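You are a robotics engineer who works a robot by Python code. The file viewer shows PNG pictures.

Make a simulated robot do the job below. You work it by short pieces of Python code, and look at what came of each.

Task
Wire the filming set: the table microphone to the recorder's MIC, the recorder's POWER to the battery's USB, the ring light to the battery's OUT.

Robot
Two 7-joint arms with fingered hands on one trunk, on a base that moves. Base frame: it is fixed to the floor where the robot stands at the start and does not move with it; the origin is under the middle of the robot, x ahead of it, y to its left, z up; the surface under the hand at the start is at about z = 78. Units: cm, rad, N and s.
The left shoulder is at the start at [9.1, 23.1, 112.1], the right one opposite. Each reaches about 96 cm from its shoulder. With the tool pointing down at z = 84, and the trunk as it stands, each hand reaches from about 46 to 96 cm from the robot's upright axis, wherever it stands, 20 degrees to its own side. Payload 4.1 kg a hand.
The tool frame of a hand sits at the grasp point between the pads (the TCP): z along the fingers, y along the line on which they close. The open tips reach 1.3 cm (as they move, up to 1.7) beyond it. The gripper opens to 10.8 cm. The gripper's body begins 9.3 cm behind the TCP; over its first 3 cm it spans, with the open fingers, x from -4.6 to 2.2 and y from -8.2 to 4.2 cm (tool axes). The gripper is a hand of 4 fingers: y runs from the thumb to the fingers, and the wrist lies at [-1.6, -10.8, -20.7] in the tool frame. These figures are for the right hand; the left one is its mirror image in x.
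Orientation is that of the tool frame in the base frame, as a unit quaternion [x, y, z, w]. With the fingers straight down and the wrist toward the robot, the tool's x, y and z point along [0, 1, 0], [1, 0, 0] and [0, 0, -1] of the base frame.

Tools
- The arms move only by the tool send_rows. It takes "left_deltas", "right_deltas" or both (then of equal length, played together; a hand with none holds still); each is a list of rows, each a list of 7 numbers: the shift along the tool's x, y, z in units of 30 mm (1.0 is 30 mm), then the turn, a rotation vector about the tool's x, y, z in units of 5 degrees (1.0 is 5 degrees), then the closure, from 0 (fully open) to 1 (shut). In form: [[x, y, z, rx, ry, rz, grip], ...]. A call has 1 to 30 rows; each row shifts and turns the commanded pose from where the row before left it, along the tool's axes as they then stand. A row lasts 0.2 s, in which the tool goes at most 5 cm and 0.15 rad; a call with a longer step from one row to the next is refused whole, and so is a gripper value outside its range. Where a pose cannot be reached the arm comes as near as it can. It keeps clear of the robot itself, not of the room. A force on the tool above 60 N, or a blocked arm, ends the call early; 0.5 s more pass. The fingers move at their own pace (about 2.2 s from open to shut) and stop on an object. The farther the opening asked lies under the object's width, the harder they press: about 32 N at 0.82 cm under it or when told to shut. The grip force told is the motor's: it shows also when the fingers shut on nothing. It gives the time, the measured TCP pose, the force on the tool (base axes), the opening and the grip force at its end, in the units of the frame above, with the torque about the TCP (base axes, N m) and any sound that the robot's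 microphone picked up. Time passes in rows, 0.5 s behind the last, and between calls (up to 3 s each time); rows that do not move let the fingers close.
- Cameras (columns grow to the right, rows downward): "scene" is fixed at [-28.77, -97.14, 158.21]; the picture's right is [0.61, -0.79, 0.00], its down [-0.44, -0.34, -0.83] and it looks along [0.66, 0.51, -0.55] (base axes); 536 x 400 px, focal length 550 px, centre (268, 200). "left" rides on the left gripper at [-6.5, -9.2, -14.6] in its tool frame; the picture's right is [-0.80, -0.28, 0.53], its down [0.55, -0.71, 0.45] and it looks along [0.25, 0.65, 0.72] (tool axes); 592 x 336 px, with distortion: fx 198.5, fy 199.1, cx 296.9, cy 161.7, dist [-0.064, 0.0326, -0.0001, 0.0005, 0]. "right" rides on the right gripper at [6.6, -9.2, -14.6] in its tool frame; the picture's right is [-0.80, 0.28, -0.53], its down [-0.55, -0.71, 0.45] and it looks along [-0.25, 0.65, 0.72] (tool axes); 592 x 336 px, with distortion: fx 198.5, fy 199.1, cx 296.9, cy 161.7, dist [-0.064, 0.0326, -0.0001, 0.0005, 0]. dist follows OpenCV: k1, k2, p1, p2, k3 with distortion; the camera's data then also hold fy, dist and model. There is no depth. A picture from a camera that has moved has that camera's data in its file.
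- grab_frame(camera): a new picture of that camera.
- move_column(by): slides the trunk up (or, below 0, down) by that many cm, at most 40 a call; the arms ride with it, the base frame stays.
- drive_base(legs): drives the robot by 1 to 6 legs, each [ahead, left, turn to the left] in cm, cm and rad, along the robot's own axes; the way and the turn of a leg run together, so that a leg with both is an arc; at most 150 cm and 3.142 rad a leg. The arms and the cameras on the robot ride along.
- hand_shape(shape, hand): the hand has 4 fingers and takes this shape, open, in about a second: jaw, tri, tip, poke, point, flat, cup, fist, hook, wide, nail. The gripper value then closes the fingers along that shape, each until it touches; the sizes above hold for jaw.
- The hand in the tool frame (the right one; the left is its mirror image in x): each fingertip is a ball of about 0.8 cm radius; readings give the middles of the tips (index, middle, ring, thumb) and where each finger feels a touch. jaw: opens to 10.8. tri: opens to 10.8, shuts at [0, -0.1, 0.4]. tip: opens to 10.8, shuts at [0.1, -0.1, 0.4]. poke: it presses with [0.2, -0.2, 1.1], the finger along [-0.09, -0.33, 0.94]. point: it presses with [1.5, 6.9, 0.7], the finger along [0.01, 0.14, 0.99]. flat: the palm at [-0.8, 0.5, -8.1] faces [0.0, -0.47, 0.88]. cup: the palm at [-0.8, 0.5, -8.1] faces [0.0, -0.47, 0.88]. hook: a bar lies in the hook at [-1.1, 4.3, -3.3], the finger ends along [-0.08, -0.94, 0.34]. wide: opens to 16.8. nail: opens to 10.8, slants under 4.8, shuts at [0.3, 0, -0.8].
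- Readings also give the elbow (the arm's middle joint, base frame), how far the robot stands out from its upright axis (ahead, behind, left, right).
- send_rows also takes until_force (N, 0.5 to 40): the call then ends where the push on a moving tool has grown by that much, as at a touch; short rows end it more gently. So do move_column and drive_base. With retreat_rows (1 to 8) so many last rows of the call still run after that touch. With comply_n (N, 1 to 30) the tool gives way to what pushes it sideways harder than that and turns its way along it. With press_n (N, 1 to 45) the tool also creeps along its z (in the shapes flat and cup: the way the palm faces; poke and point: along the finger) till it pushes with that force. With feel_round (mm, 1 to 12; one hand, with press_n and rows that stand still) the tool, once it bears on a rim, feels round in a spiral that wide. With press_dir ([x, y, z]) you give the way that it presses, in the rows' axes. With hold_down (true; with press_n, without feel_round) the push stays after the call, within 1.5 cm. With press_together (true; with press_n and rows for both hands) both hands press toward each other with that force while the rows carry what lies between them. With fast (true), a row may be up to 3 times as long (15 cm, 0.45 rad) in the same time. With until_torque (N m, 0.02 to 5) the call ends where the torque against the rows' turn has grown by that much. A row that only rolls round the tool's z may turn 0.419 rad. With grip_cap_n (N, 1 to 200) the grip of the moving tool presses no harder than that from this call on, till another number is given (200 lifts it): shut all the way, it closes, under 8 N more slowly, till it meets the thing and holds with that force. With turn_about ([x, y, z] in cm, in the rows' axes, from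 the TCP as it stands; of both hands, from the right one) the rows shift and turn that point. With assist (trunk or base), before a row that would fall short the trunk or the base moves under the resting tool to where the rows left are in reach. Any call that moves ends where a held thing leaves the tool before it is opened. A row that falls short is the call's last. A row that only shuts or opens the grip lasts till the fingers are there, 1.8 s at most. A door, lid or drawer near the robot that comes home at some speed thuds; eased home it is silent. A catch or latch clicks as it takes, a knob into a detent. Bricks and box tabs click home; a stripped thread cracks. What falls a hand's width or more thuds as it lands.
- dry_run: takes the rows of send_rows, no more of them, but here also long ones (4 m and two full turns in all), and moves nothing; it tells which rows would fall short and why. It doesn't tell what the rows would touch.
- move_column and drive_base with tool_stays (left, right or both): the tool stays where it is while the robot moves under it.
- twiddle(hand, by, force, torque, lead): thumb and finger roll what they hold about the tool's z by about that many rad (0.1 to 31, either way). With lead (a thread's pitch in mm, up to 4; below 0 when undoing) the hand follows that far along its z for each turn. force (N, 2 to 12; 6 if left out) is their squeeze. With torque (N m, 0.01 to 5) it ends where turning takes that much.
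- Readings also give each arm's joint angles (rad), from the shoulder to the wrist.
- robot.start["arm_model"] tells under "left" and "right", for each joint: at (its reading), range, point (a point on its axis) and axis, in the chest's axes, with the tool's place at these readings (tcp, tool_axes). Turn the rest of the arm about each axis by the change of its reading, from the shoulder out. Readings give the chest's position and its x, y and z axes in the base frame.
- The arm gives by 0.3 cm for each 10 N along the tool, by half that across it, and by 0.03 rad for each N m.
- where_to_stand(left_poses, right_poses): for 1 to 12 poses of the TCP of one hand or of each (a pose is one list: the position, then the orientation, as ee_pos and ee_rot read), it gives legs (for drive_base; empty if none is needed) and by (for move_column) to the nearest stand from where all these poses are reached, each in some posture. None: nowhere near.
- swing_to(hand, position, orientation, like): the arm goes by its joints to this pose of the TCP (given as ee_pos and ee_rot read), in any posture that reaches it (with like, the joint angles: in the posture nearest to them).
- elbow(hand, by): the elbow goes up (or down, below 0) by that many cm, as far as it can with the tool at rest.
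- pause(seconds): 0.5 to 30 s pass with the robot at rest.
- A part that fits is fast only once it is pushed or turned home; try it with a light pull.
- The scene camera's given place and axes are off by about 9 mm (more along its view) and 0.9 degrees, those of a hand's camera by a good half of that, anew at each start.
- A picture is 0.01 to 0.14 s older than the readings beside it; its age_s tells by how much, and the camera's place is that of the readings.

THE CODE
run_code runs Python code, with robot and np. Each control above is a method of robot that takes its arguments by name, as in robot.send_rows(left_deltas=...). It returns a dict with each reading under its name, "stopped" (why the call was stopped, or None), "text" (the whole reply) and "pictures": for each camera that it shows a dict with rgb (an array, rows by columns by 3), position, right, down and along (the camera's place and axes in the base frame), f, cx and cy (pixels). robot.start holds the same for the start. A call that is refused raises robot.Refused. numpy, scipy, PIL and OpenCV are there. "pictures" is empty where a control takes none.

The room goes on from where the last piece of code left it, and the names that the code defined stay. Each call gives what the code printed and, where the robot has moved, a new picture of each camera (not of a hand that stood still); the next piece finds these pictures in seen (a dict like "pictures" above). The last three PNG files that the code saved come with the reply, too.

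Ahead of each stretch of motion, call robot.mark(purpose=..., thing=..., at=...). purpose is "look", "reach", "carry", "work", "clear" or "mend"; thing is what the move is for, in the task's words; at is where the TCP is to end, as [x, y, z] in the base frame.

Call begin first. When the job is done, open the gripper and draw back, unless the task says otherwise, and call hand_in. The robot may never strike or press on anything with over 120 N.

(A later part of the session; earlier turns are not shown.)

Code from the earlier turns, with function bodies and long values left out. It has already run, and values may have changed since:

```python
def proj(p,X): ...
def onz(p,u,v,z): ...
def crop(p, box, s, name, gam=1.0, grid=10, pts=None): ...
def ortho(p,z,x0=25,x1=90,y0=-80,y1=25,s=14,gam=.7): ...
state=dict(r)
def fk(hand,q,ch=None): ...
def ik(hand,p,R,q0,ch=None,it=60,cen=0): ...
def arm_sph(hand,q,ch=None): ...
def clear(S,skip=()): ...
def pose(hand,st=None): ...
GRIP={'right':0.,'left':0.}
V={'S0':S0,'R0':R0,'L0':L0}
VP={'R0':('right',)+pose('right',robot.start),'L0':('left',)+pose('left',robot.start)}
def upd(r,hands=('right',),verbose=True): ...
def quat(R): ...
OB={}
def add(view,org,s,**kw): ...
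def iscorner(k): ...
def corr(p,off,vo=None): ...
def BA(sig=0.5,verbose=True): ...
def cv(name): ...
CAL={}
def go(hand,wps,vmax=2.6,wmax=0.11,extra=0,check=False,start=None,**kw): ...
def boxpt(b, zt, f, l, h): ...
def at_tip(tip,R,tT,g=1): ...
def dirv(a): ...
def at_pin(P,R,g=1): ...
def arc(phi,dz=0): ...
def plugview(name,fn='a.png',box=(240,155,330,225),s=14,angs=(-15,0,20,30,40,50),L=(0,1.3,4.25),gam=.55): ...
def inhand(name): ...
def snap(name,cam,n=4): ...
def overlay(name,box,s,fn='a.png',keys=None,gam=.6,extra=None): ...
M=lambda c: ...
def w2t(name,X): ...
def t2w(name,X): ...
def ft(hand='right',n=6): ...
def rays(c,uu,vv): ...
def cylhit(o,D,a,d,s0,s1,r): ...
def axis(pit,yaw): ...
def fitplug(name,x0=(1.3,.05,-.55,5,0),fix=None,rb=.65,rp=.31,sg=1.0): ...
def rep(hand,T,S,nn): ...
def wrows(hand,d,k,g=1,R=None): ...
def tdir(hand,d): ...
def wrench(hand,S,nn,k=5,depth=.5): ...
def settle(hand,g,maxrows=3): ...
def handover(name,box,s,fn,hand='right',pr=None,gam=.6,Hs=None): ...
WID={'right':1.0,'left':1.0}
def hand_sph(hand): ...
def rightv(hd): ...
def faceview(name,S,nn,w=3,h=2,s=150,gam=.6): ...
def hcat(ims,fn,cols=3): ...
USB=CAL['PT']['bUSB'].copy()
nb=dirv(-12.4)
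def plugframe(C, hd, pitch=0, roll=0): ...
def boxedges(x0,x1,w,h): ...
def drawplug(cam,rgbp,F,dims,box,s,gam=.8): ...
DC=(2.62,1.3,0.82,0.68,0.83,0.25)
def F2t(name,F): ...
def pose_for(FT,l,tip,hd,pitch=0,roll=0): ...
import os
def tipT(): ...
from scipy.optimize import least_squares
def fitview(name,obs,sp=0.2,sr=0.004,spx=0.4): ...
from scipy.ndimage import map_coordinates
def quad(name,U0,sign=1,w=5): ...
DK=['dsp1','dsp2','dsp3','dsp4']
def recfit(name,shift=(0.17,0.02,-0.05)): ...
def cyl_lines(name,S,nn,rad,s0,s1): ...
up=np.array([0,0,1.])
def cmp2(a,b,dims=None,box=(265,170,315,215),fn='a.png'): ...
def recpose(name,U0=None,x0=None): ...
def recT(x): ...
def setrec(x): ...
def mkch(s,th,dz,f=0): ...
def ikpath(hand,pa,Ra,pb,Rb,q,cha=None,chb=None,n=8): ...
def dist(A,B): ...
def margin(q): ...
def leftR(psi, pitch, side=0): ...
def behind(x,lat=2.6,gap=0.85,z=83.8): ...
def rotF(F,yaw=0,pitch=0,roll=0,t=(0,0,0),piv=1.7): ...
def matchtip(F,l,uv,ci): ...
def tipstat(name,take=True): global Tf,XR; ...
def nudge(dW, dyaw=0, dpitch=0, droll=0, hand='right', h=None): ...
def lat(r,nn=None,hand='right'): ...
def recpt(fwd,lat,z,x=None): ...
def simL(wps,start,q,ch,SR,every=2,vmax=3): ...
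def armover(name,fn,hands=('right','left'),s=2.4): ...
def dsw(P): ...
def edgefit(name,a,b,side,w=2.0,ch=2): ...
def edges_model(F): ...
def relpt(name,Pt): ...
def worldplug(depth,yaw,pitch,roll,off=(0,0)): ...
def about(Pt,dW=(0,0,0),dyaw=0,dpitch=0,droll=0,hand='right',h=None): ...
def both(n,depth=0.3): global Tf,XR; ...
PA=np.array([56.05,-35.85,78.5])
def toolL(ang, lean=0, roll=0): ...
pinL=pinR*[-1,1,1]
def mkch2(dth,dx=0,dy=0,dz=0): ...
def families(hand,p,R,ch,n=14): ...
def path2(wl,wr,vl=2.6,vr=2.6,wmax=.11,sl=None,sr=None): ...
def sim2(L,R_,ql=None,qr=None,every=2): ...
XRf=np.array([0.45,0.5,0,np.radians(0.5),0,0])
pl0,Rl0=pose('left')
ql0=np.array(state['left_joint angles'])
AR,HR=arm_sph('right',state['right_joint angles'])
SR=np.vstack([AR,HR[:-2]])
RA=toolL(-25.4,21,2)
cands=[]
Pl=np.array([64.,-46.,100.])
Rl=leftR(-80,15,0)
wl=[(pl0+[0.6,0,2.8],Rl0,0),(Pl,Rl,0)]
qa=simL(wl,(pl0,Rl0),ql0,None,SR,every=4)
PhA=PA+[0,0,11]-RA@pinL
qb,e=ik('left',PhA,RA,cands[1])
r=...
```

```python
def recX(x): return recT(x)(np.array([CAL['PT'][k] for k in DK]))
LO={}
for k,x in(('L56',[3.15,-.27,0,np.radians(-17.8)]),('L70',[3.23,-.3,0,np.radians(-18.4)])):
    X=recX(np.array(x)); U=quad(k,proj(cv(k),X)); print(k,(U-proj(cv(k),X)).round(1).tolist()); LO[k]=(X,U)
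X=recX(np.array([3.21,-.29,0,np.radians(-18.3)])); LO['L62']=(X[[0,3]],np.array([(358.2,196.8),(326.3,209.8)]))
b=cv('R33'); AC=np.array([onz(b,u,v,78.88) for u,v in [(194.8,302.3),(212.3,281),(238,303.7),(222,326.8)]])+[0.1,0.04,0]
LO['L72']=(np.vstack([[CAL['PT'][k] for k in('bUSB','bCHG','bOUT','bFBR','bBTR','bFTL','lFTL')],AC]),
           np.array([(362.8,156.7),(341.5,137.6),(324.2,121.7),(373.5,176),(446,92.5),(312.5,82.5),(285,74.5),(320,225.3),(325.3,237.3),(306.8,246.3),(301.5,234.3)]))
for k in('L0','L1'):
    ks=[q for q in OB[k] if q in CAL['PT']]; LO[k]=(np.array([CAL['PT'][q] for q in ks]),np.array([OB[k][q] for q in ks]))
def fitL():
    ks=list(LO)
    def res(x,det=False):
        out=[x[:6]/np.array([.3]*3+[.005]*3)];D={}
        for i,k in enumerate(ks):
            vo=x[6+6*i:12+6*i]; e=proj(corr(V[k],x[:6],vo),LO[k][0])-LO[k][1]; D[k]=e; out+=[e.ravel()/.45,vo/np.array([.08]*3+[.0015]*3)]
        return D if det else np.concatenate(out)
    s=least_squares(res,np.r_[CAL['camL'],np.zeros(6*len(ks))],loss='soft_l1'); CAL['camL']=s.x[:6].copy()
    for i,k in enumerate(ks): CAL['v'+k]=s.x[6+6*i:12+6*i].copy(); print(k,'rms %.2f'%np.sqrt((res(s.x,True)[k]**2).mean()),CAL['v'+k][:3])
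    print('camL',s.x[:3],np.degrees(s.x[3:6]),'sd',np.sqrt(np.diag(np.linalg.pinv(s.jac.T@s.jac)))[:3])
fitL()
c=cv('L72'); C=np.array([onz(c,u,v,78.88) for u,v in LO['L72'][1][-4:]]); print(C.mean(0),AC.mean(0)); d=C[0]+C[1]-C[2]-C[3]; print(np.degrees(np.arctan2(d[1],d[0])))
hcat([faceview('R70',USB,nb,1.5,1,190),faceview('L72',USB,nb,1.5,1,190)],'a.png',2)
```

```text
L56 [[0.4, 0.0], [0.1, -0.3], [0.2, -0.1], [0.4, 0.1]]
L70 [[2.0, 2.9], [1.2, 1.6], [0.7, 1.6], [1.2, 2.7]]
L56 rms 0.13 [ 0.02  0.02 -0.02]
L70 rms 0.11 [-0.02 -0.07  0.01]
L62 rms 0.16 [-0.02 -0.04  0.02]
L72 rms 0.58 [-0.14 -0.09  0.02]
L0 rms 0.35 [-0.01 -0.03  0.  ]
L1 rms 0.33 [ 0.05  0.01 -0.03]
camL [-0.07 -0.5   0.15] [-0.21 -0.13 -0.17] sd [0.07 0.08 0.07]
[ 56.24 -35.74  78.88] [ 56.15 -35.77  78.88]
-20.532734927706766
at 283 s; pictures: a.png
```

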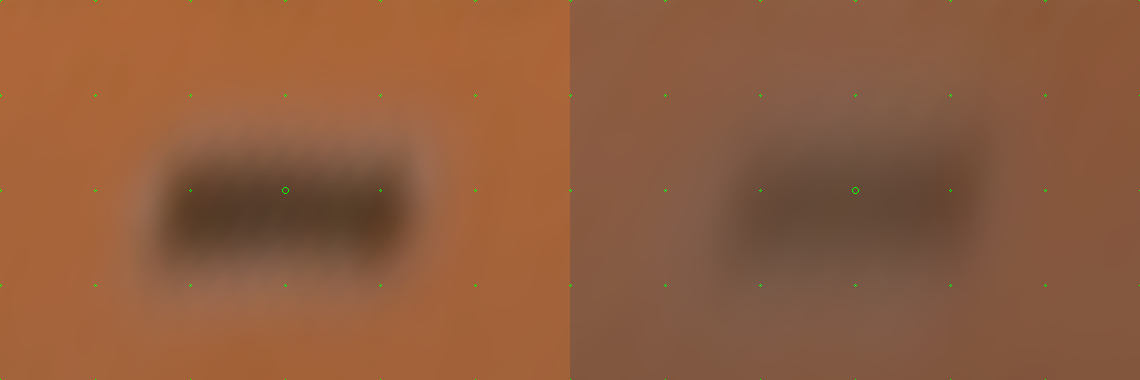

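```python
PA=np.array([56.3,-35.72,78.46])+0.12*dirv(-21); RA=toolL(-21,21,-1)
pinL=np.array([-0.17,-0.1,-0.42]); Pg=PA-RA@pinL; print(Pg)
WID['left']=2.9
wl=[(Pg+[0,0,4.0],RA,0.72),(Pg+[0,0,0.65],RA,0.72)]
go('left',wl,vmax=1.2,check=True)
r=go('left',wl,vmax=1.2)
snap('L73','left',5)
ortho(cv('L73'),78.88,51,61,-41,-31,90,0.9).save('a.png')
```

```text
[ 56.44 -35.66  78.01]
3 [ 56.2 -35.8  87.1] [ 1.49  0.48 -1.86  1.47 -1.85  1.62  0.17] 0.01 ('mic', 7.3) ('rec', 9.1) [ 56. -18. 126.]
6 [ 56.4 -35.7  83.8] [ 1.43  0.43 -1.88  1.37 -1.86  1.61  0.17] 0.02 ('mic', 4.8) ('rec', 8.4) [ 55. -19. 124.]
9 [ 56.4 -35.7  80.6] [ 1.38  0.38 -1.89  1.28 -1.88  1.59  0.17] 0.01 ('mic', 3.2) ('mic', 8.1) [ 54. -20. 121.]
12 [ 56.4 -35.7  78.7] [ 1.35  0.35 -1.9   1.23 -1.9   1.57  0.16] 0.0 ('mic', 2.9) ('mic', 8.1) [ 54. -20. 119.]
t 285.6 stopped: None
left pos [ 56.38 -35.61  78.71] head 158.9 x [-0.87  0.34 -0.35] z [ 0.33 -0.12 -0.94] F [0.4, -0.6, 1.0] T [0.04, 0.0, -0.01] w 3.05 ff 0.0
   q [ 1.35  0.36 -1.9   1.25 -1.89  1.57  0.17] ('mic', 3.2) ('mic', 8.4) elbow [53.82, -19.71, 119.65] tips [-0.1, 2.3, -0.68] [0.08, -2.51, -0.87]
   | left joints allow a turn about the tool's z of: [1.92, -3.84]
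at 286 s; pictures: scene, left, a.png
```

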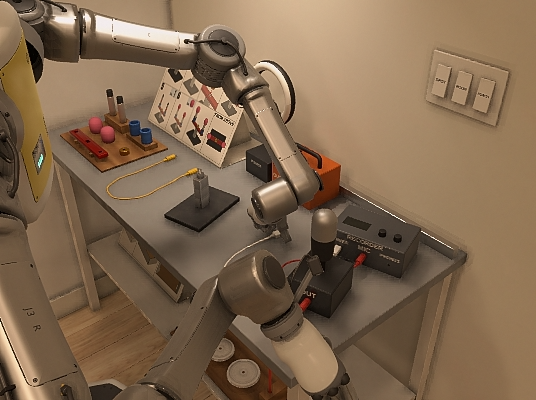

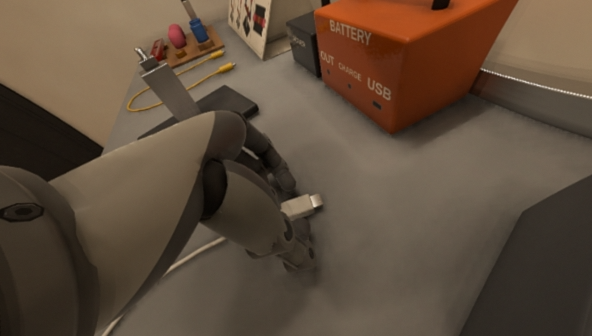

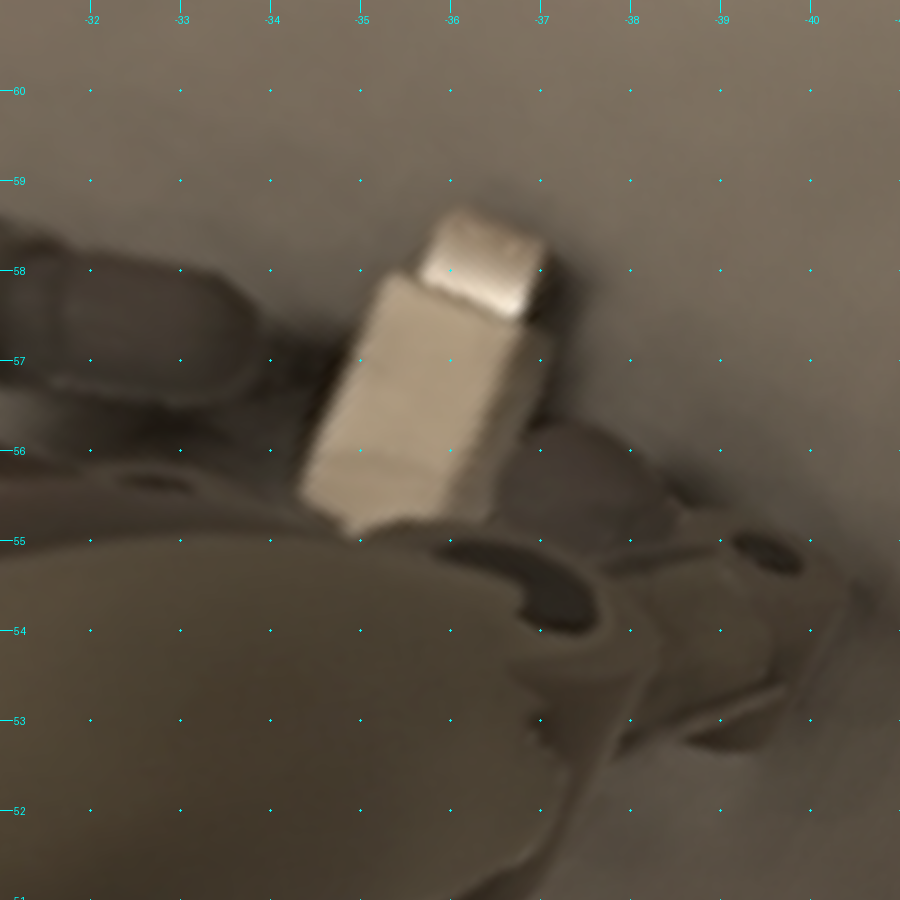

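```python
r=robot.send_rows(left_deltas=wrows('left',0.2*dirv(-21)+[0,0.08,-0.4],2,0.72)+[[0,0,0,0,0,0,0.72]]*5,press_n=3,press_dir=tdir('left',[0,0,-1])); upd(r,('left',))
if r['left_contact_force'][2]<1.5 and r['left_mean force'][2]<1.0:
    r=robot.send_rows(left_deltas=[[0,0,0,0,0,0,0.72]]*4,press_n=3,press_dir=tdir('left',[0,0,-1])); upd(r,('left',))
r=robot.send_rows(left_deltas=[[0,0,0,0,0,0,1]]*5,press_n=3,press_dir=tdir('left',[0,0,-1]),grip_cap_n=5); upd(r,('left',)); GRIP['left']=1
snap('L74','left',8)
ortho(cv('L74'),78.88,51,61,-41,-31,90,0.9).save('a.png'); crop(V['L74'],(275,178,335,228),18,'b.png',.8)
```

```text
t 287.1 stopped: None
left pos [ 56.68 -35.65  78.11] head 159.0 x [-0.87  0.33 -0.36] z [ 0.34 -0.12 -0.93] F [-0.5, -0.3, 3.6] T [-0.06, 0.02, 0.0] w 3.01 ff 0.1
   q [ 1.34  0.36 -1.9   1.24 -1.9   1.56  0.16] ('mic', 3.2) ('rec', 8.4) elbow [53.9, -19.98, 118.94] tips [-0.1, 2.3, -0.68] [0.02, -2.26, -0.81]
   | left_mean force: [0.43, -0.02, 3.18]
   | left_touch: [-, -, -, [0.46, -1.71, -0.11]]
   | right_mean force: [-0.05, -0.06, -0.01]
   | left joints allow a turn about the tool's z of: [1.92, -3.84]
t 288.6 stopped: None
left pos [ 56.5  -35.64  78.12] head 158.9 x [-0.87  0.34 -0.35] z [ 0.33 -0.12 -0.94] F [0.7, -0.4, 2.3] T [0.02, -0.02, -0.01] w 1.49 ff 3.0
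   q [ 1.34  0.36 -1.9   1.23 -1.9   1.56  0.16] ('mic', 3.2) ('rec', 8.3) elbow [53.9, -19.98, 118.94] tips [-0.16, 1.41, -0.85] [-0.02, -1.58, -0.9]
   | left_mean force: [0.2, 0.15, 1.86]
   | left_touch: [[-0.08, 0.84, -0.58], -, -, [-0.07, -0.9, -0.86]]
   | right_mean force: [-0.22, 0.17, -0.06]
   | left joints allow a turn about the tool's z of: [1.92, -3.84]
at 289 s; pictures: scene, left, a.png, b.png
```

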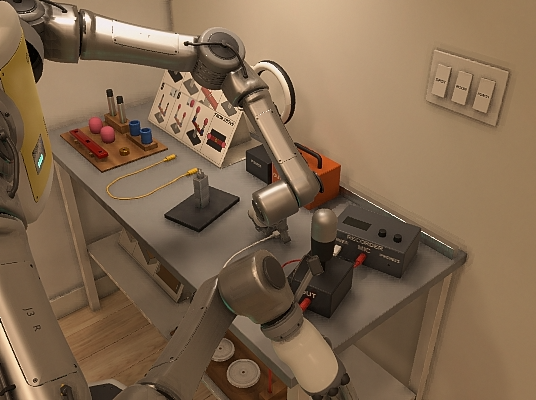

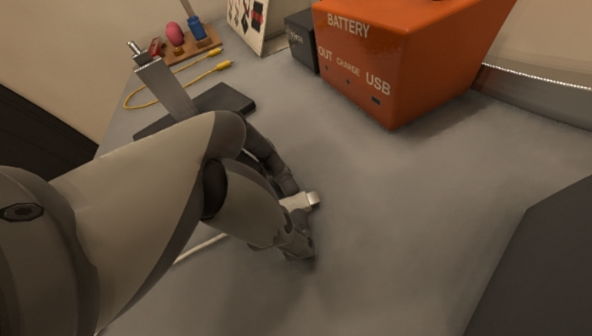

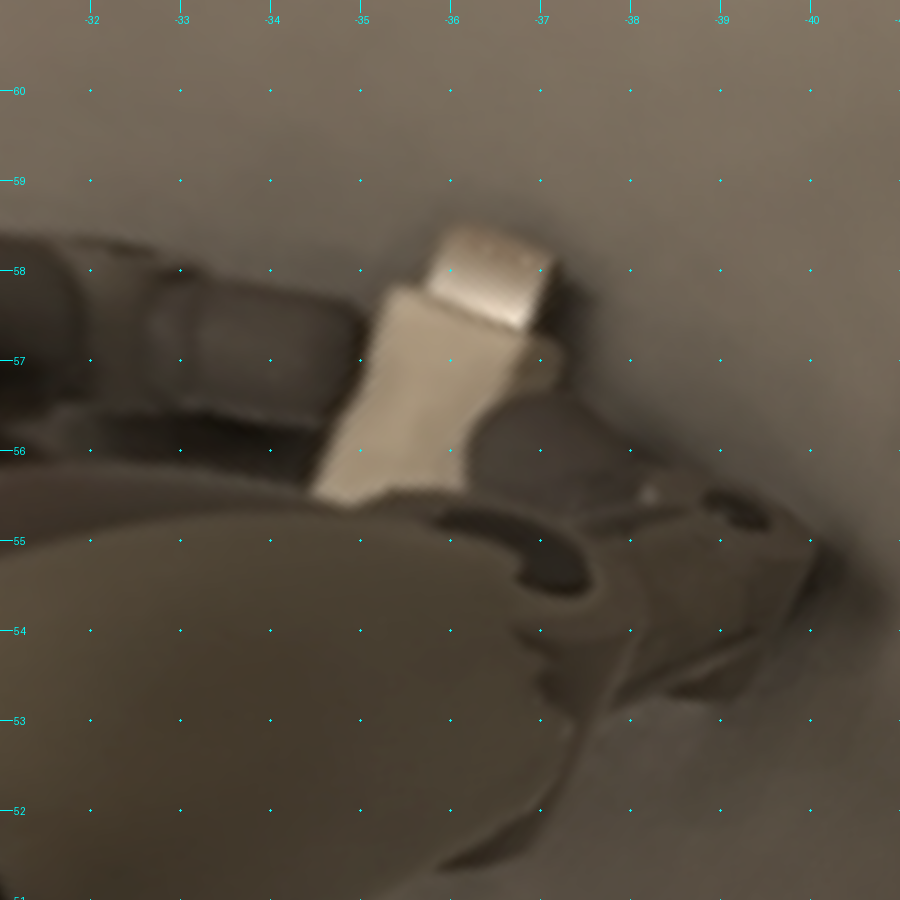

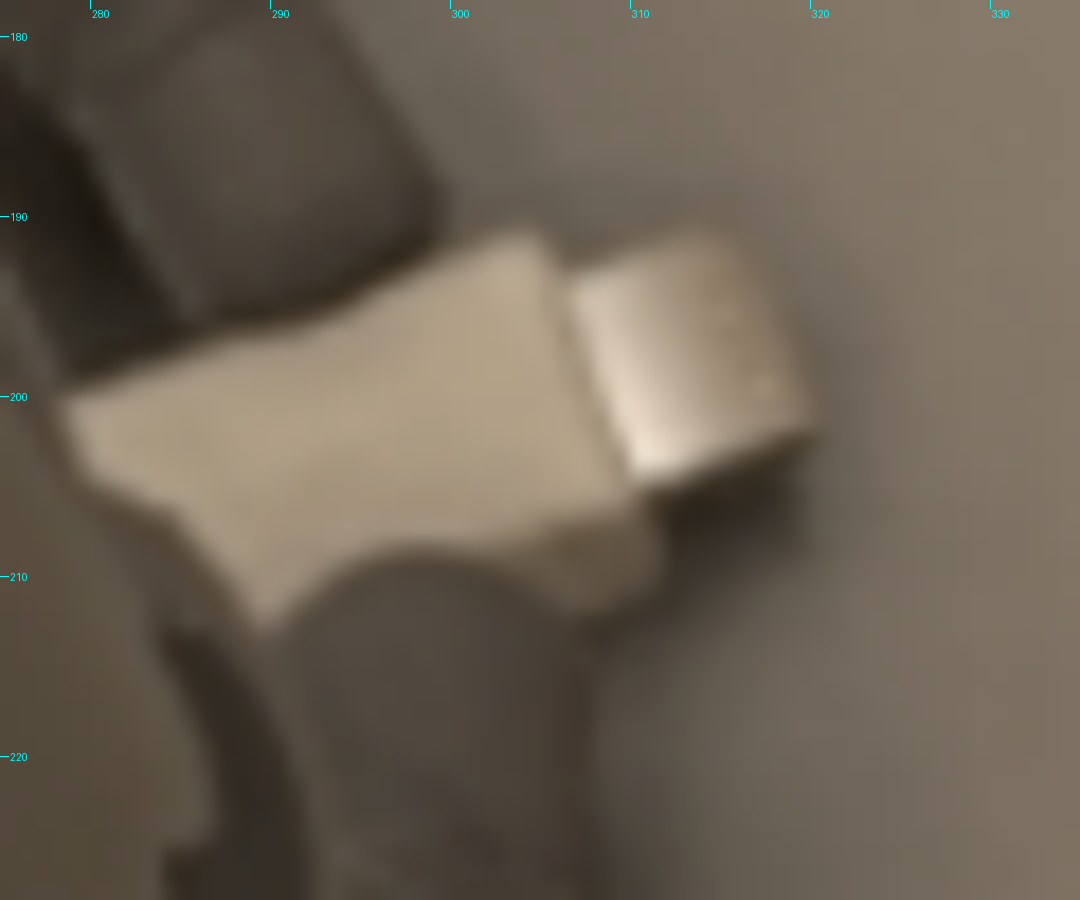

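```python
DA=(2.68,1.64,0.82,0.8,1.2,0.45)
c=cv('L74')
Cs=np.array([onz(c,u,v,78.88) for u,v in [(304.7,190.5),(310.6,205.6),(278,200.3)]]); print(Cs,np.linalg.norm(Cs[0]-Cs[1]),np.linalg.norm(Cs[0]-Cs[2]),np.degrees(np.arctan2(*(Cs[0]-Cs[2])[[1,0]])),np.degrees(np.arctan2(*(Cs[0]-Cs[1])[[1,0]]))-90)
Ss=np.array([onz(c,u,v,78.69) for u,v in [(306.2,193.3),(310.6,205.3),(314.6,190.2),(320.4,201.6)]]); print(Ss,np.linalg.norm(Ss[0]-Ss[1]),np.linalg.norm(Ss[1]-Ss[3]),Ss[:2].mean(0),Cs[:2].mean(0))
FA=plugframe(np.r_[(Ss[:2].mean(0)[:2]+Cs[:2].mean(0)[:2])/2,78.47],-21.3)
a_=drawplug(c,V['L74'],FA,DA,(275,178,335,228),11)
u,v=proj(c,USB[None])[0]; b_=overlay('L74',(int(u)-30,int(v)-25,int(u)+30,int(v)+25),11,'b.png',gam=.7)
hcat([a_,b_],'a.png',2); os.remove('tmp.png')
hcat([faceview('L73',USB,nb,1.5,1,190),faceview('L74',USB,nb,1.5,1,190)],'b.png',2)
```

```text
[[ 57.86 -35.35  78.88]
 [ 57.3  -36.87  78.88]
 [ 55.48 -34.41  78.88]] 1.6190329106055086 2.5659738397279495 -21.396279205549366 -20.24770252344034
[[ 57.82 -35.56  78.69]
 [ 57.36 -36.75  78.69]
 [ 58.58 -35.86  78.69]
 [ 58.2  -37.07  78.69]] 1.2786288012366298 0.9030564842900559 [ 57.59 -36.16  78.69] [ 57.58 -36.11  78.88]
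at 289 s; pictures: a.png, b.png
```

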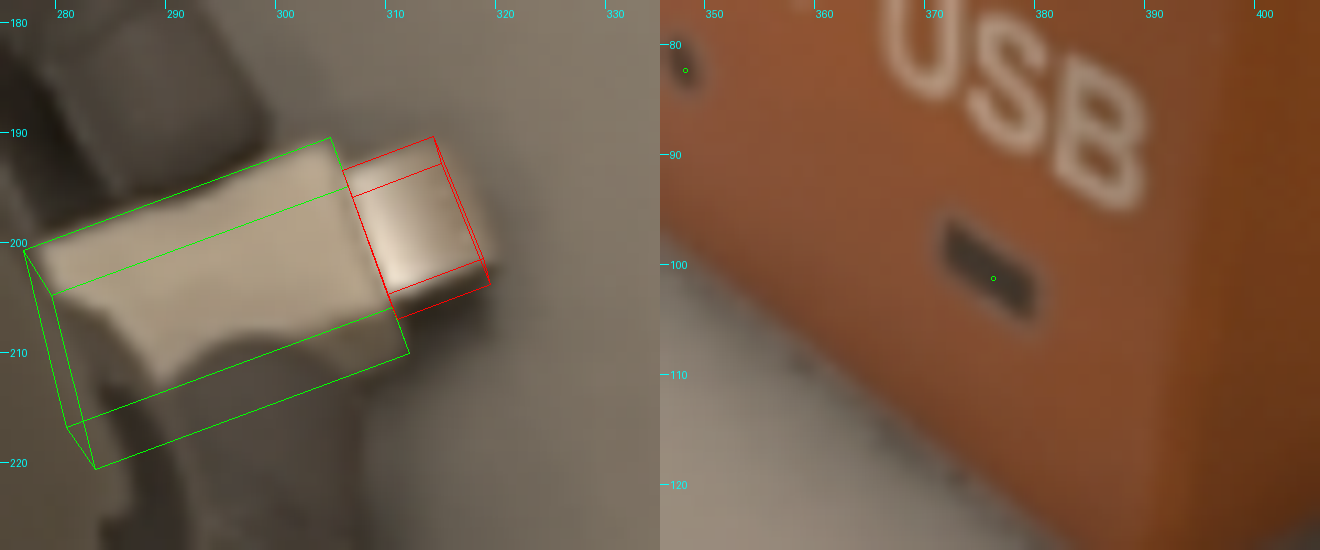

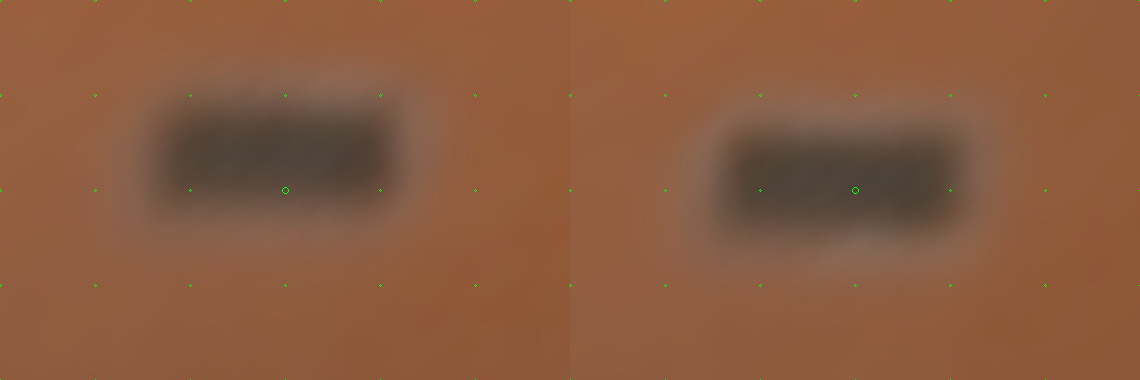

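```python
DA=(2.6,1.6,0.8,0.87,1.22,0.45); FA=plugframe([57.59,-36.14,78.46],-21.0)
FT=F2t('L74',FA); FTA0=FT; DC_=DC; DC=DA
p0,R0=pose('left'); print('tip in hand',tipT(),' by readings',p0+R0@tipT(),' by camera',FA[0]+DA[3]*FA[1][:,0])
USBt=np.r_[USB[:2],80.92]-0.04*rightv(-12.4)
p1,R1=pose_for(FT,DA[3],USBt-1.0*nb,-12.4); print(p1)
pm,Rm=pose_for(FT,DA[3],[63,-34.6,81.2],-16)
wl=[(p0+[0.1,0,1.3],R0,1),(pm,Rm,1),(p1,R1,1)]
WID['left']=1.5; go('left',wl,vmax=1.6,check=True)
robot.mark(purpose='carry',thing="USB-A plug to the battery's USB",at=list(map(float,p1)))
r=robot.send_rows(left_deltas=[[0,0,0,0,0,0,1]],grip_cap_n=20); upd(r,('left',))
r=go('left',wl,vmax=1.6)
snap('L75','left',8)
BXL=(275,175,335,225)
hcat([drawplug(inhand('L74'),V['L74'],FT,DA,BXL,11),drawplug(inhand('L75'),V['L75'],FT,DA,BXL,11)],'a.png',2); os.remove('tmp.png')
overlay('L75',(240,60,420,260),6,'b.png',gam=.7)
```

```text
tip in hand [-2.09 -0.03  0.34]  by readings [ 58.43 -36.41  78.54]  by camera [ 58.4  -36.45  78.46]
[ 66.37 -32.93  80.5 ]
3 [ 57.1 -35.5  79.9] [ 1.37  0.38 -1.89  1.25 -1.88  1.58  0.16] 0.01 ('mic', 3.7) ('mic', 8.2) [ 54. -20. 120.]
6 [ 61.3 -33.9  80.8] [ 1.37  0.45 -1.89  1.2  -1.85  1.57  0.1 ] 0.0 ('mic', 5.7) ('bat', 7.0) [ 56. -18. 121.]
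9 [ 65.3 -33.1  80.6] [ 1.35  0.47 -1.88  1.1  -1.84  1.54  0.03] 0.0 ('mic', 7.9) ('bat', 3.4) [ 56. -17. 121.]
11 [ 66.4 -32.9  80.5] [ 1.34  0.47 -1.88  1.06 -1.84  1.53  0.  ] 0.0 ('mic', 8.6) ('bat', 2.3) [ 56. -17. 121.]
t 289.3 stopped: None
left pos [ 56.48 -35.66  78.13] head 158.9 x [-0.87  0.34 -0.35] z [ 0.33 -0.12 -0.94] F [-0.8, 0.1, 2.1] T [-0.01, -0.02, -0.01] w 1.34 ff 8.8
   q [ 1.34  0.36 -1.9   1.23 -1.9   1.56  0.16] ('mic', 3.2) ('rec', 8.3) elbow [53.95, -19.89, 119.24] tips [-0.2, 1.23, -0.82] [-0.02, -1.58, -0.9]
   | left_mean force: [0.07, -0.07, 1.54]
   | left_touch: [[-0.25, 0.85, -0.65], -, -, [-0.03, -0.84, -0.69]]
   | right_mean force: [0.12, 0.07, -0.02]
   | left joints allow a turn about the tool's z of: [1.92, -3.84]
t 292.0 stopped: None
left pos [ 66.47 -33.01  80.49] head 167.5 x [-0.91  0.2  -0.36] z [ 0.35 -0.07 -0.93] F [0.5, -0.6, -0.3] T [0.0, 0.0, 0.04] w 1.31 ff 8.2
   q [ 1.35  0.48 -1.88  1.08 -1.85  1.53  0.01] ('mic', 8.8) ('bat', 2.3) elbow [56.51, -16.6, 120.66] tips [-0.19, 1.34, -0.72] [-0.02, -1.58, -0.9]
   | left_touch: [[-0.16, 0.81, -0.86], -, -, [-0.1, -0.96, -0.8]]
   | left joints allow a turn about the tool's z of: [1.92, -2.967]
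at 292 s; pictures: scene, left, a.png, b.png
```

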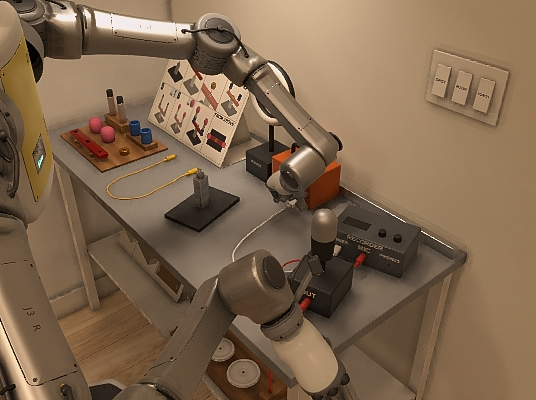

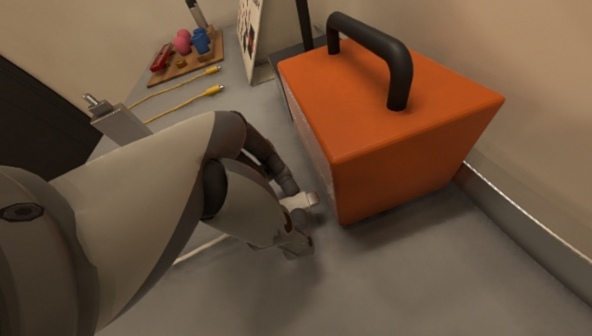

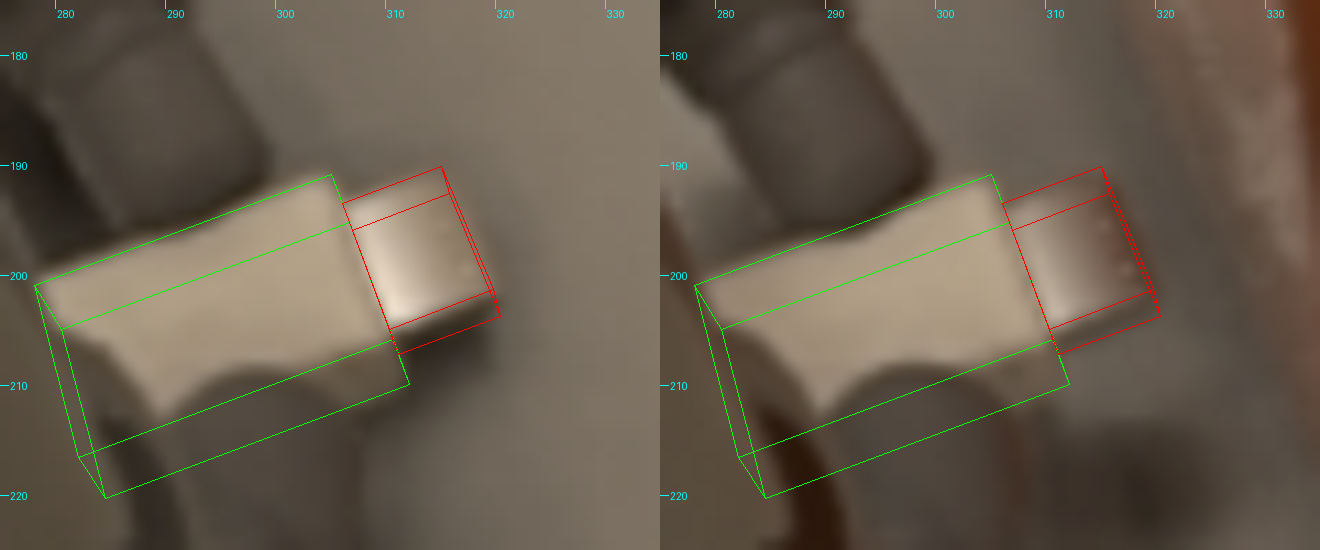

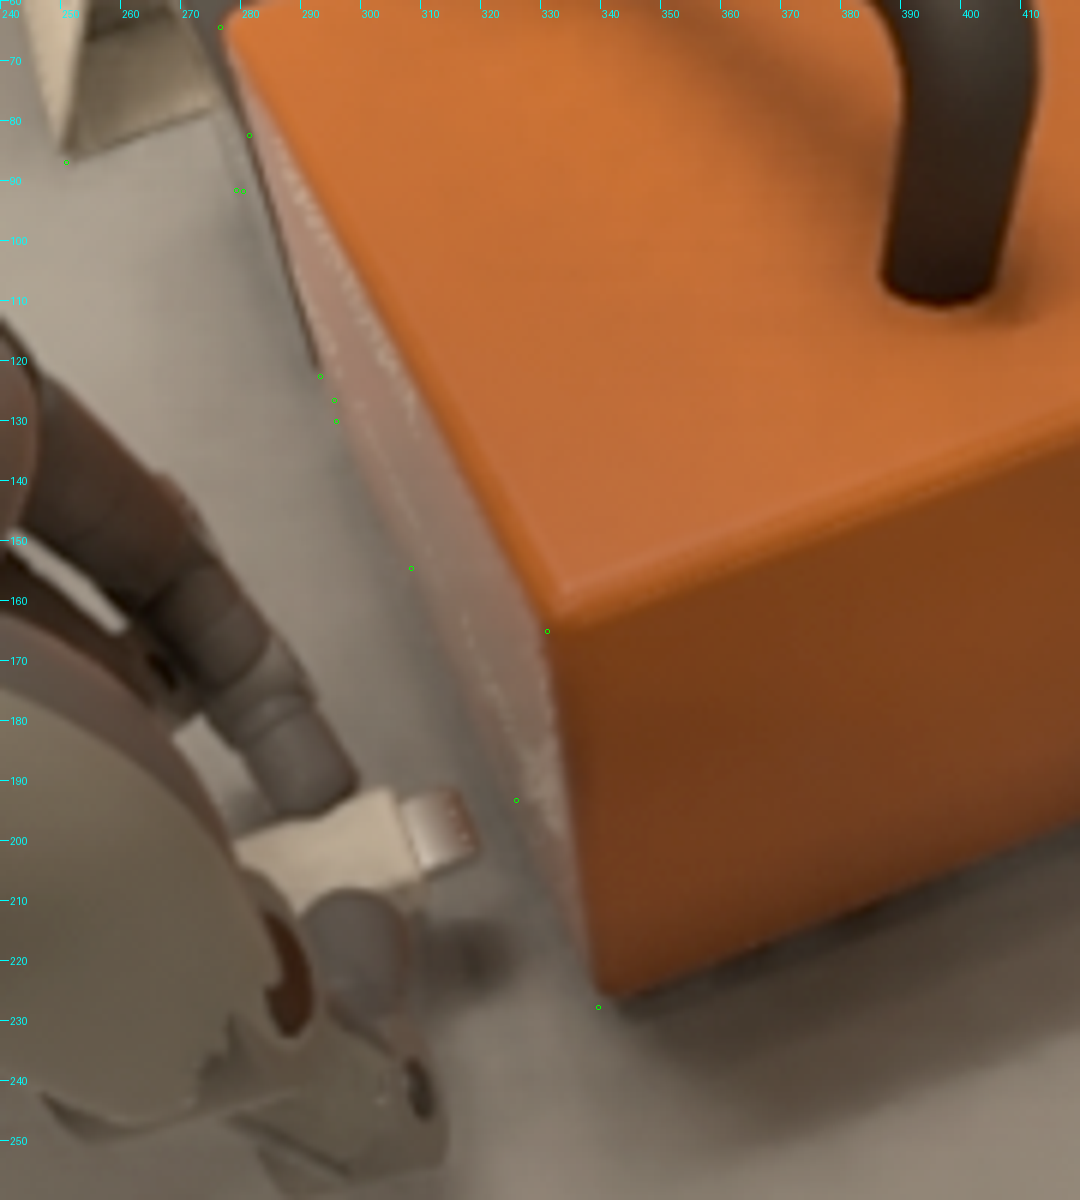

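```python
snap('L75b','left',30); VP['L75']=VP['L75b']; V['L75']=V['L75b']
g=V['L75']['rgb'].astype(float); box=(305,170,345,215)
sub=g[box[1]:box[3],box[0]:box[2]]; lo,hi=np.percentile(sub,2),np.percentile(sub,98)
pp=dict(V['L75']); pp['rgb']=np.clip((g-lo)/(hi-lo)*255,0,255).astype(np.uint8)
c=cv('L75'); rb=rightv(-12.4)
pts=proj(c,np.array([USBt+a*rb+b*up for a in(-.65,.65) for b in(-.27,.27)]+[USBt]))
crop(pp,box,22,'a.png',1.0,grid=5,pts=pts)
faceview('L75',USBt,nb,3,2.5,130,gam=.9).save('b.png')
d=t2w('L75',tipT())-USBt; print(d@nb,d@rb,d[2])
```

```text
-0.7828229355557542 -0.017736128596980334 -0.12793812383405623
at 292 s; pictures: a.png, b.png
```

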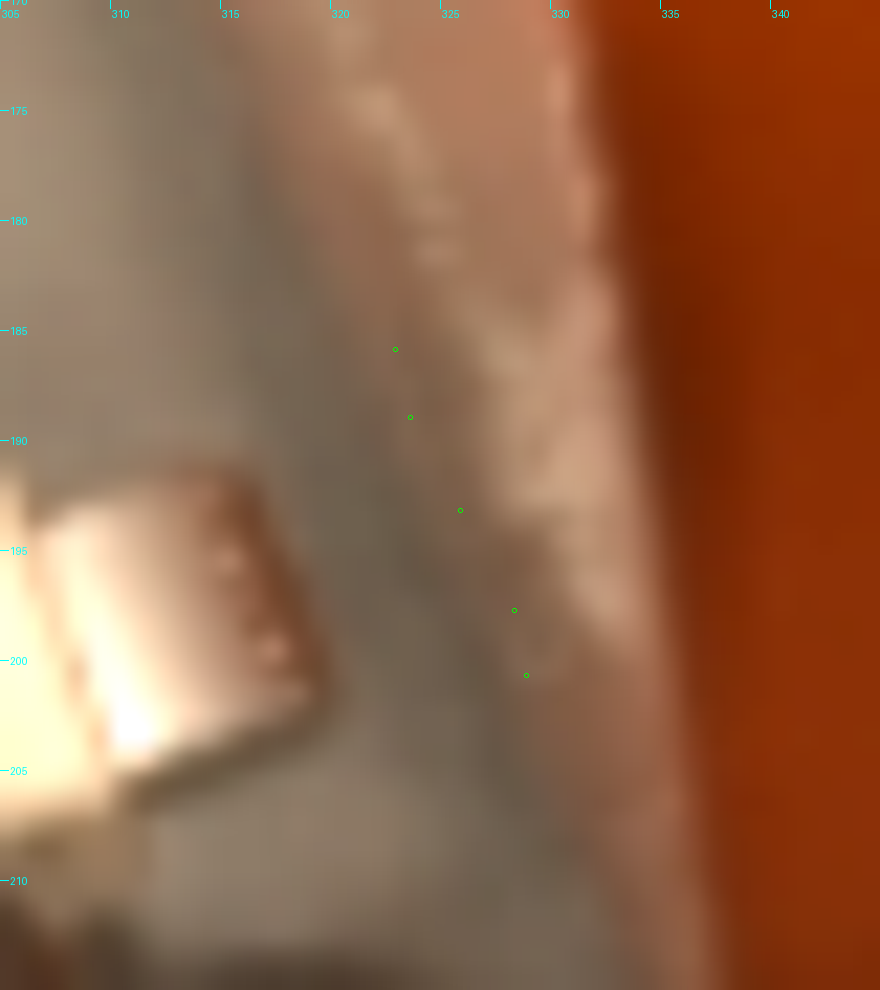

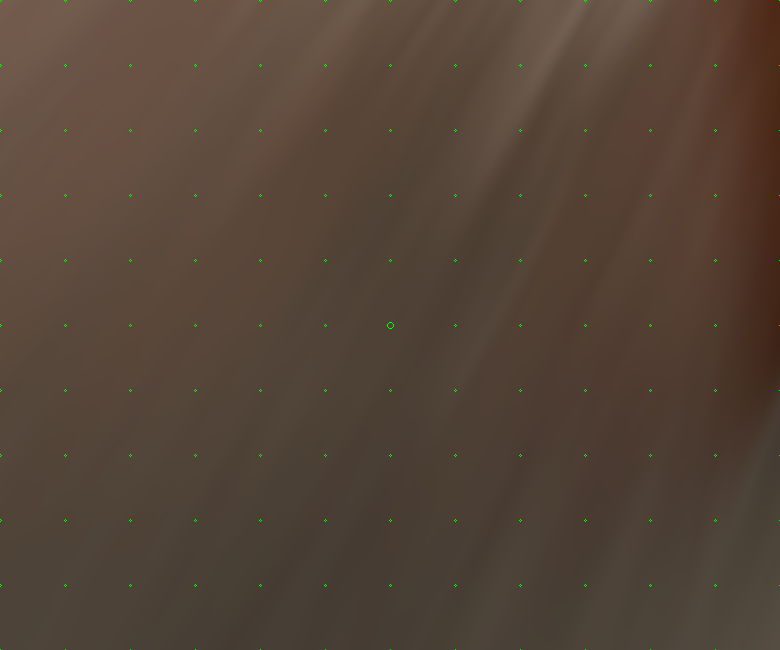

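```python
def lineoff(name,A,B,dirn,w=0.6,ts=np.linspace(.12,.6,9),feat=None):
    c=cv(name); g=V[name]['rgb'].astype(float); f=(g[...,0]-g[...,2])/(g.sum(2)+20) if feat is None else feat(g); out=[]
    for t in ts:
        d=np.linspace(-w,w,61); uv=proj(c,A+t*(B-A)+d[:,None]*dirn)-.5
        if uv.min()<1 or uv[:,0].max()>590 or uv[:,1].max()>334: continue
        v=map_coordinates(f,[uv[:,1],uv[:,0]],order=3); gr=np.abs(np.gradient(v))**4; out.append(d@gr/gr.sum())
    return np.round(out,2)
PT=CAL['PT']
for k in('L72','L73','L74','L75'):
    print(k,'bottom right',lineoff(k,PT['bFBR'],PT['bBBR'],rb),'top right',lineoff(k,PT['bFTR'],PT['bBTR'],rb,feat=lambda g:g.sum(2)))
    print('   top left',lineoff(k,PT['bFTL'],PT['bBTL'],rb,ts=np.linspace(.08,.3,4)),'cam',cv(k)['position'])
```

```text
L72 bottom right [0.15 0.15 0.18 0.14 0.13 0.18 0.18 0.14 0.16] top right [0.13 0.06 0.07 0.08 0.05 0.07 0.06 0.05 0.07]
   top left [-0.49 -0.49 -0.46 -0.46] cam [ 53.26 -43.71 105.45]
L73 bottom right [-0.08 -0.08 -0.11 -0.1  -0.02 -0.07 -0.03 -0.05 -0.04] top right [-0.14 -0.2  -0.23 -0.17 -0.25 -0.23 -0.16 -0.25 -0.18]
   top left [-0.46 -0.51 -0.41 -0.51] cam [ 54.26 -44.29  94.79]
L74 bottom right [ 0.01 -0.    0.03  0.04  0.05  0.02  0.03  0.05  0.02] top right [-0.1  -0.11 -0.08 -0.1  -0.09 -0.09 -0.1  -0.17]
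   top left [-0.45 -0.42] cam [ 54.34 -44.43  94.12]
L75 bottom right [-0.02  0.04  0.09  0.01  0.05  0.13  0.04  0.03 -0.01] top right [-0.12 -0.01 -0.1  -0.04 -0.   -0.07 -0.08 -0.05 -0.02]
   top left [-0.19 -0.24 -0.18 -0.12] cam [ 65.73 -41.93  96.44]
at 292 s; pictures: none, as the robot has not moved
```

```python
SLA=USBt+np.array([0,0,0.03])
def statL(name,S,nn,dims,take=True,prev=None):
    if take: snap(name,'left',6)
    d=t2w(name,tipT())-S; l=np.array([nn[1],-nn[0],0]); p,R=pose('left'); d2=p+R@tipT()-S
    print(name,'tip(cam) fwd %.2f right %.2f up %.2f | (reading) %.2f %.2f %.2f'%(d@nn,d@l,d[2],d2@nn,d2@l,d2[2]))
    hcat([drawplug(inhand(prev or name),V[prev or name],FT,dims,BXL,11),drawplug(inhand(name),V[name],FT,dims,BXL,11)],'a.png',2); os.remove('tmp.png')
robot.mark(purpose='work',thing="USB-A plug into the battery's USB",at=list(map(float,pose('left')[0]+1.7*nb)))
r=robot.send_rows(left_deltas=wrows('left',0.3*nb+0.17*up+0.02*rb,1)+wrows('left',0.4*nb,2)+[[0,0,0,0,0,0,1]]*7,press_n=2.5,press_dir=tdir('left',nb),grip_cap_n=24); upd(r,('left',)); lat(r,nb,'left')
statL('L76',SLA,nb,DA,prev='L75')
print(lineoff('L76',PT['bFBR'],PT['bBBR'],rb),lineoff('L76',PT['bFTR'],PT['bBTR'],rb,feat=lambda g:g.sum(2)))
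```

```text
t 294.5 stopped: None
left pos [ 67.31 -33.21  80.65] head 167.4 x [-0.91  0.2  -0.36] z [ 0.36 -0.06 -0.93] F [-2.2, -0.8, -0.1] T [0.05, 0.03, 0.0] w 1.13 ff 23.9
   q [ 1.35  0.48 -1.88  1.05 -1.84  1.53 -0.02] ('mic', 9.2) ('bat', 1.4) elbow [56.45, -16.49, 120.91] tips [-0.29, 1.28, -0.77] [-0.02, -1.58, -0.9]
   | left_mean force: [-2.32, 0.58, -0.34]
   | left_touch: [[-0.12, 0.81, -0.57], -, -, [0.02, -0.9, -0.65]]
   | right_mean force: [0.02, -0.12, -0.01]
   | left joints allow a turn about the tool's z of: [1.92, -2.967]
   mean F fwd -2.4 right -0.1 up -0.3
L76 tip(cam) fwd -0.02 right -0.13 up -0.02 | (reading) -0.03 0.07 0.14
[-0.07 -0.17 -0.13 -0.05 -0.12 -0.09 -0.04 -0.09 -0.11] [-0.3  -0.24 -0.29 -0.25 -0.18 -0.2  -0.17 -0.16 -0.17]
at 295 s; pictures: scene, left, a.png
```

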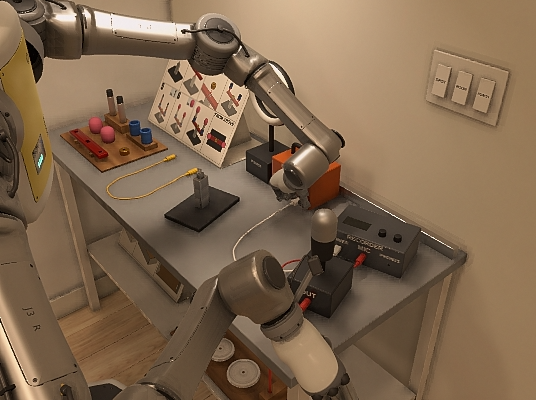

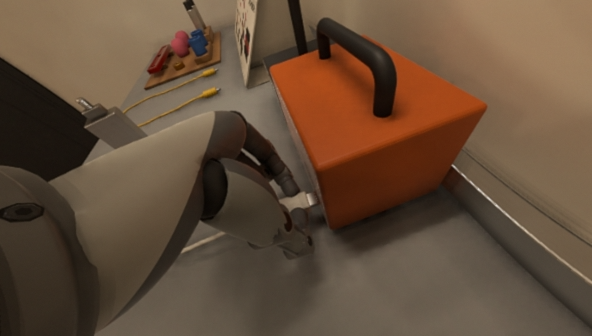

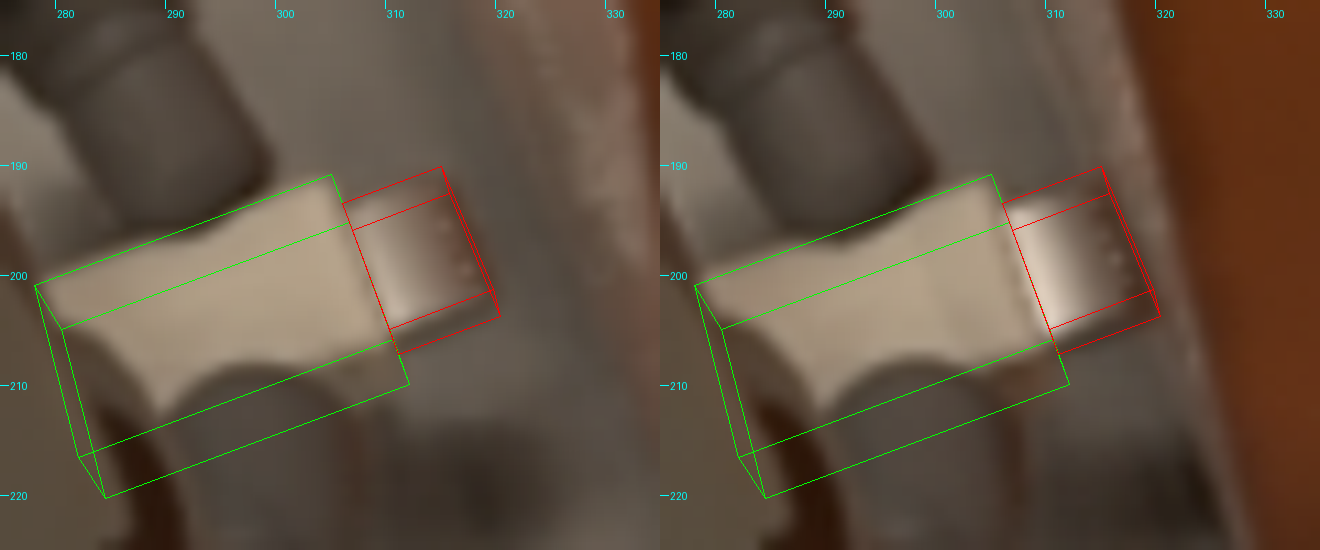

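```python
def batoff(name):
    a=lineoff(name,PT['bFBR'],PT['bBBR'],rb); b=lineoff(name,PT['bFTR'],PT['bBTR'],rb,feat=lambda g:g.sum(2)); f=lineoff(name,PT['bFTR'],PT['bFBR'],nb,ts=np.linspace(.2,.8,5))
    print('   battery seen shifted: right %.2f / %.2f, fwd edge %.2f'%(np.median(a)-.03,np.median(b)+.1,np.median(f)))
r=robot.send_rows(left_deltas=wrows('left',-0.11*rb-0.2*up,7)+[[0,0,0,0,0,0,1]]*4,press_n=2.5,press_dir=tdir('left',nb)); upd(r,('left',)); lat(r,nb,'left')
statL('L77',SLA,nb,DA,prev='L76'); batoff('L76'); batoff('L77')
```

```text
t 297.2 stopped: None
left pos [ 67.48 -33.15  80.37] head 167.4 x [-0.91  0.2  -0.36] z [ 0.36 -0.06 -0.93] F [-1.4, 0.4, 1.5] T [-0.01, -0.04, -0.04] w 1.14 ff 10.6
   q [ 1.35  0.48 -1.88  1.05 -1.85  1.52 -0.02] ('bat', 9.2) ('bat', 1.3) elbow [56.44, -16.51, 120.76] tips [-0.29, 1.31, -0.66] [-0.02, -1.58, -0.9]
   | left_mean force: [-1.36, 0.26, 0.85]
   | left_touch: [[-0.29, 0.86, -0.84], -, -, [-0.12, -0.87, -0.86]]
   | right_mean force: [-0.12, 0.14, 0.09]
   | left joints allow a turn about the tool's z of: [1.92, -2.967]
   mean F fwd -1.4 right 0.0 up 0.8
L77 tip(cam) fwd 0.22 right -0.11 up -0.05 | (reading) 0.12 -0.02 -0.14
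   battery seen shifted: right -0.12 / -0.10, fwd edge -0.13
   battery seen shifted: right 0.00 / -0.04, fwd edge 0.04
at 297 s; pictures: scene, a.png
```

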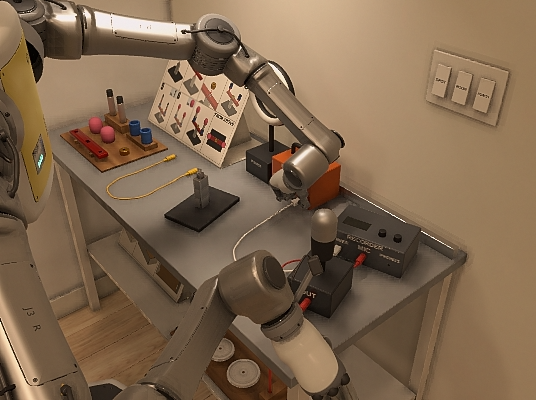

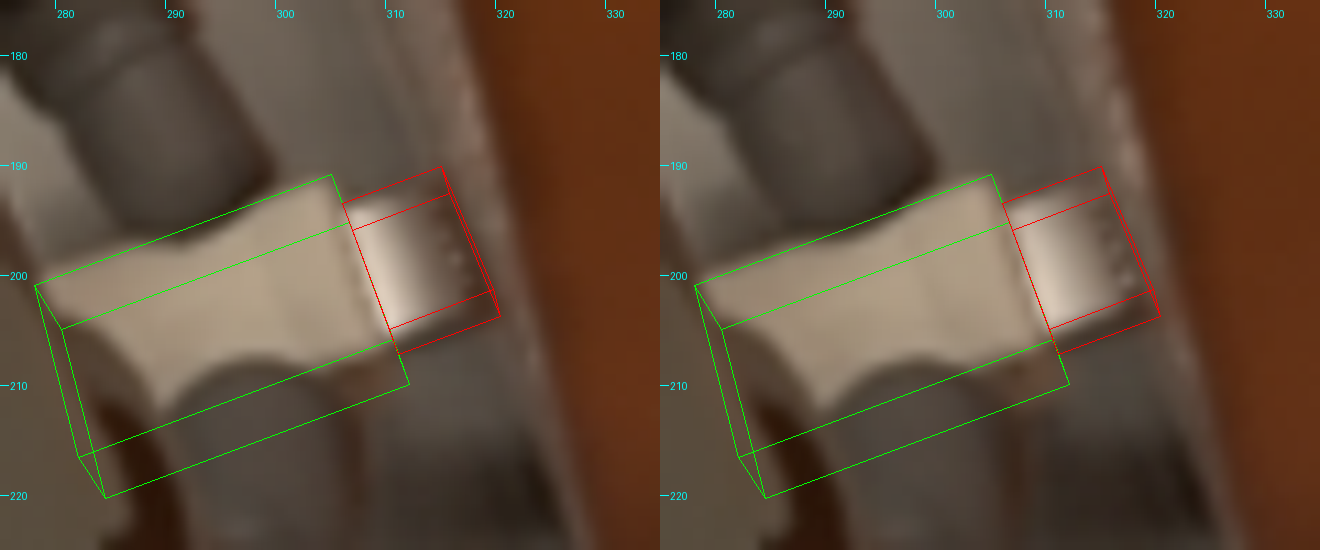

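```python
r=robot.send_rows(left_deltas=wrows('left',0.04*up,2)+[[0,0,0,0,0,0,1]]*6,press_n=4.5,press_dir=tdir('left',nb)); upd(r,('left',)); lat(r,nb,'left')
statL('L78',SLA,nb,DA,prev='L77'); batoff('L78')
```

```text
t 299.3 stopped: None
left pos [ 67.71 -33.15  80.44] head 167.6 x [-0.91  0.2  -0.36] z [ 0.35 -0.06 -0.93] F [-4.0, 2.9, -0.8] T [0.02, -0.01, 0.0] w 1.14 ff 23.8
   q [ 1.34  0.48 -1.88  1.04 -1.85  1.52 -0.02] ('bat', 9.0) ('bat', 1.3) elbow [56.56, -16.52, 120.82] tips [-0.42, 1.32, -0.86] [-0.11, -1.35, -0.88]
   | left_mean force: [-3.61, 1.94, -0.29]
   | left_touch: [[-0.34, 0.9, -0.74], -, -, [-0.01, -0.76, -0.67]]
   | right_mean force: [0.32, -0.23, 0.09]
   | left joints allow a turn about the tool's z of: [1.92, -2.967]
   mean F fwd -3.9 right -1.1 up -0.3
L78 tip(cam) fwd 0.37 right -0.30 up -0.02 | (reading) 0.35 -0.08 -0.08
   battery seen shifted: right -0.15 / -0.20, fwd edge 0.09
at 299 s; pictures: scene, a.png
```

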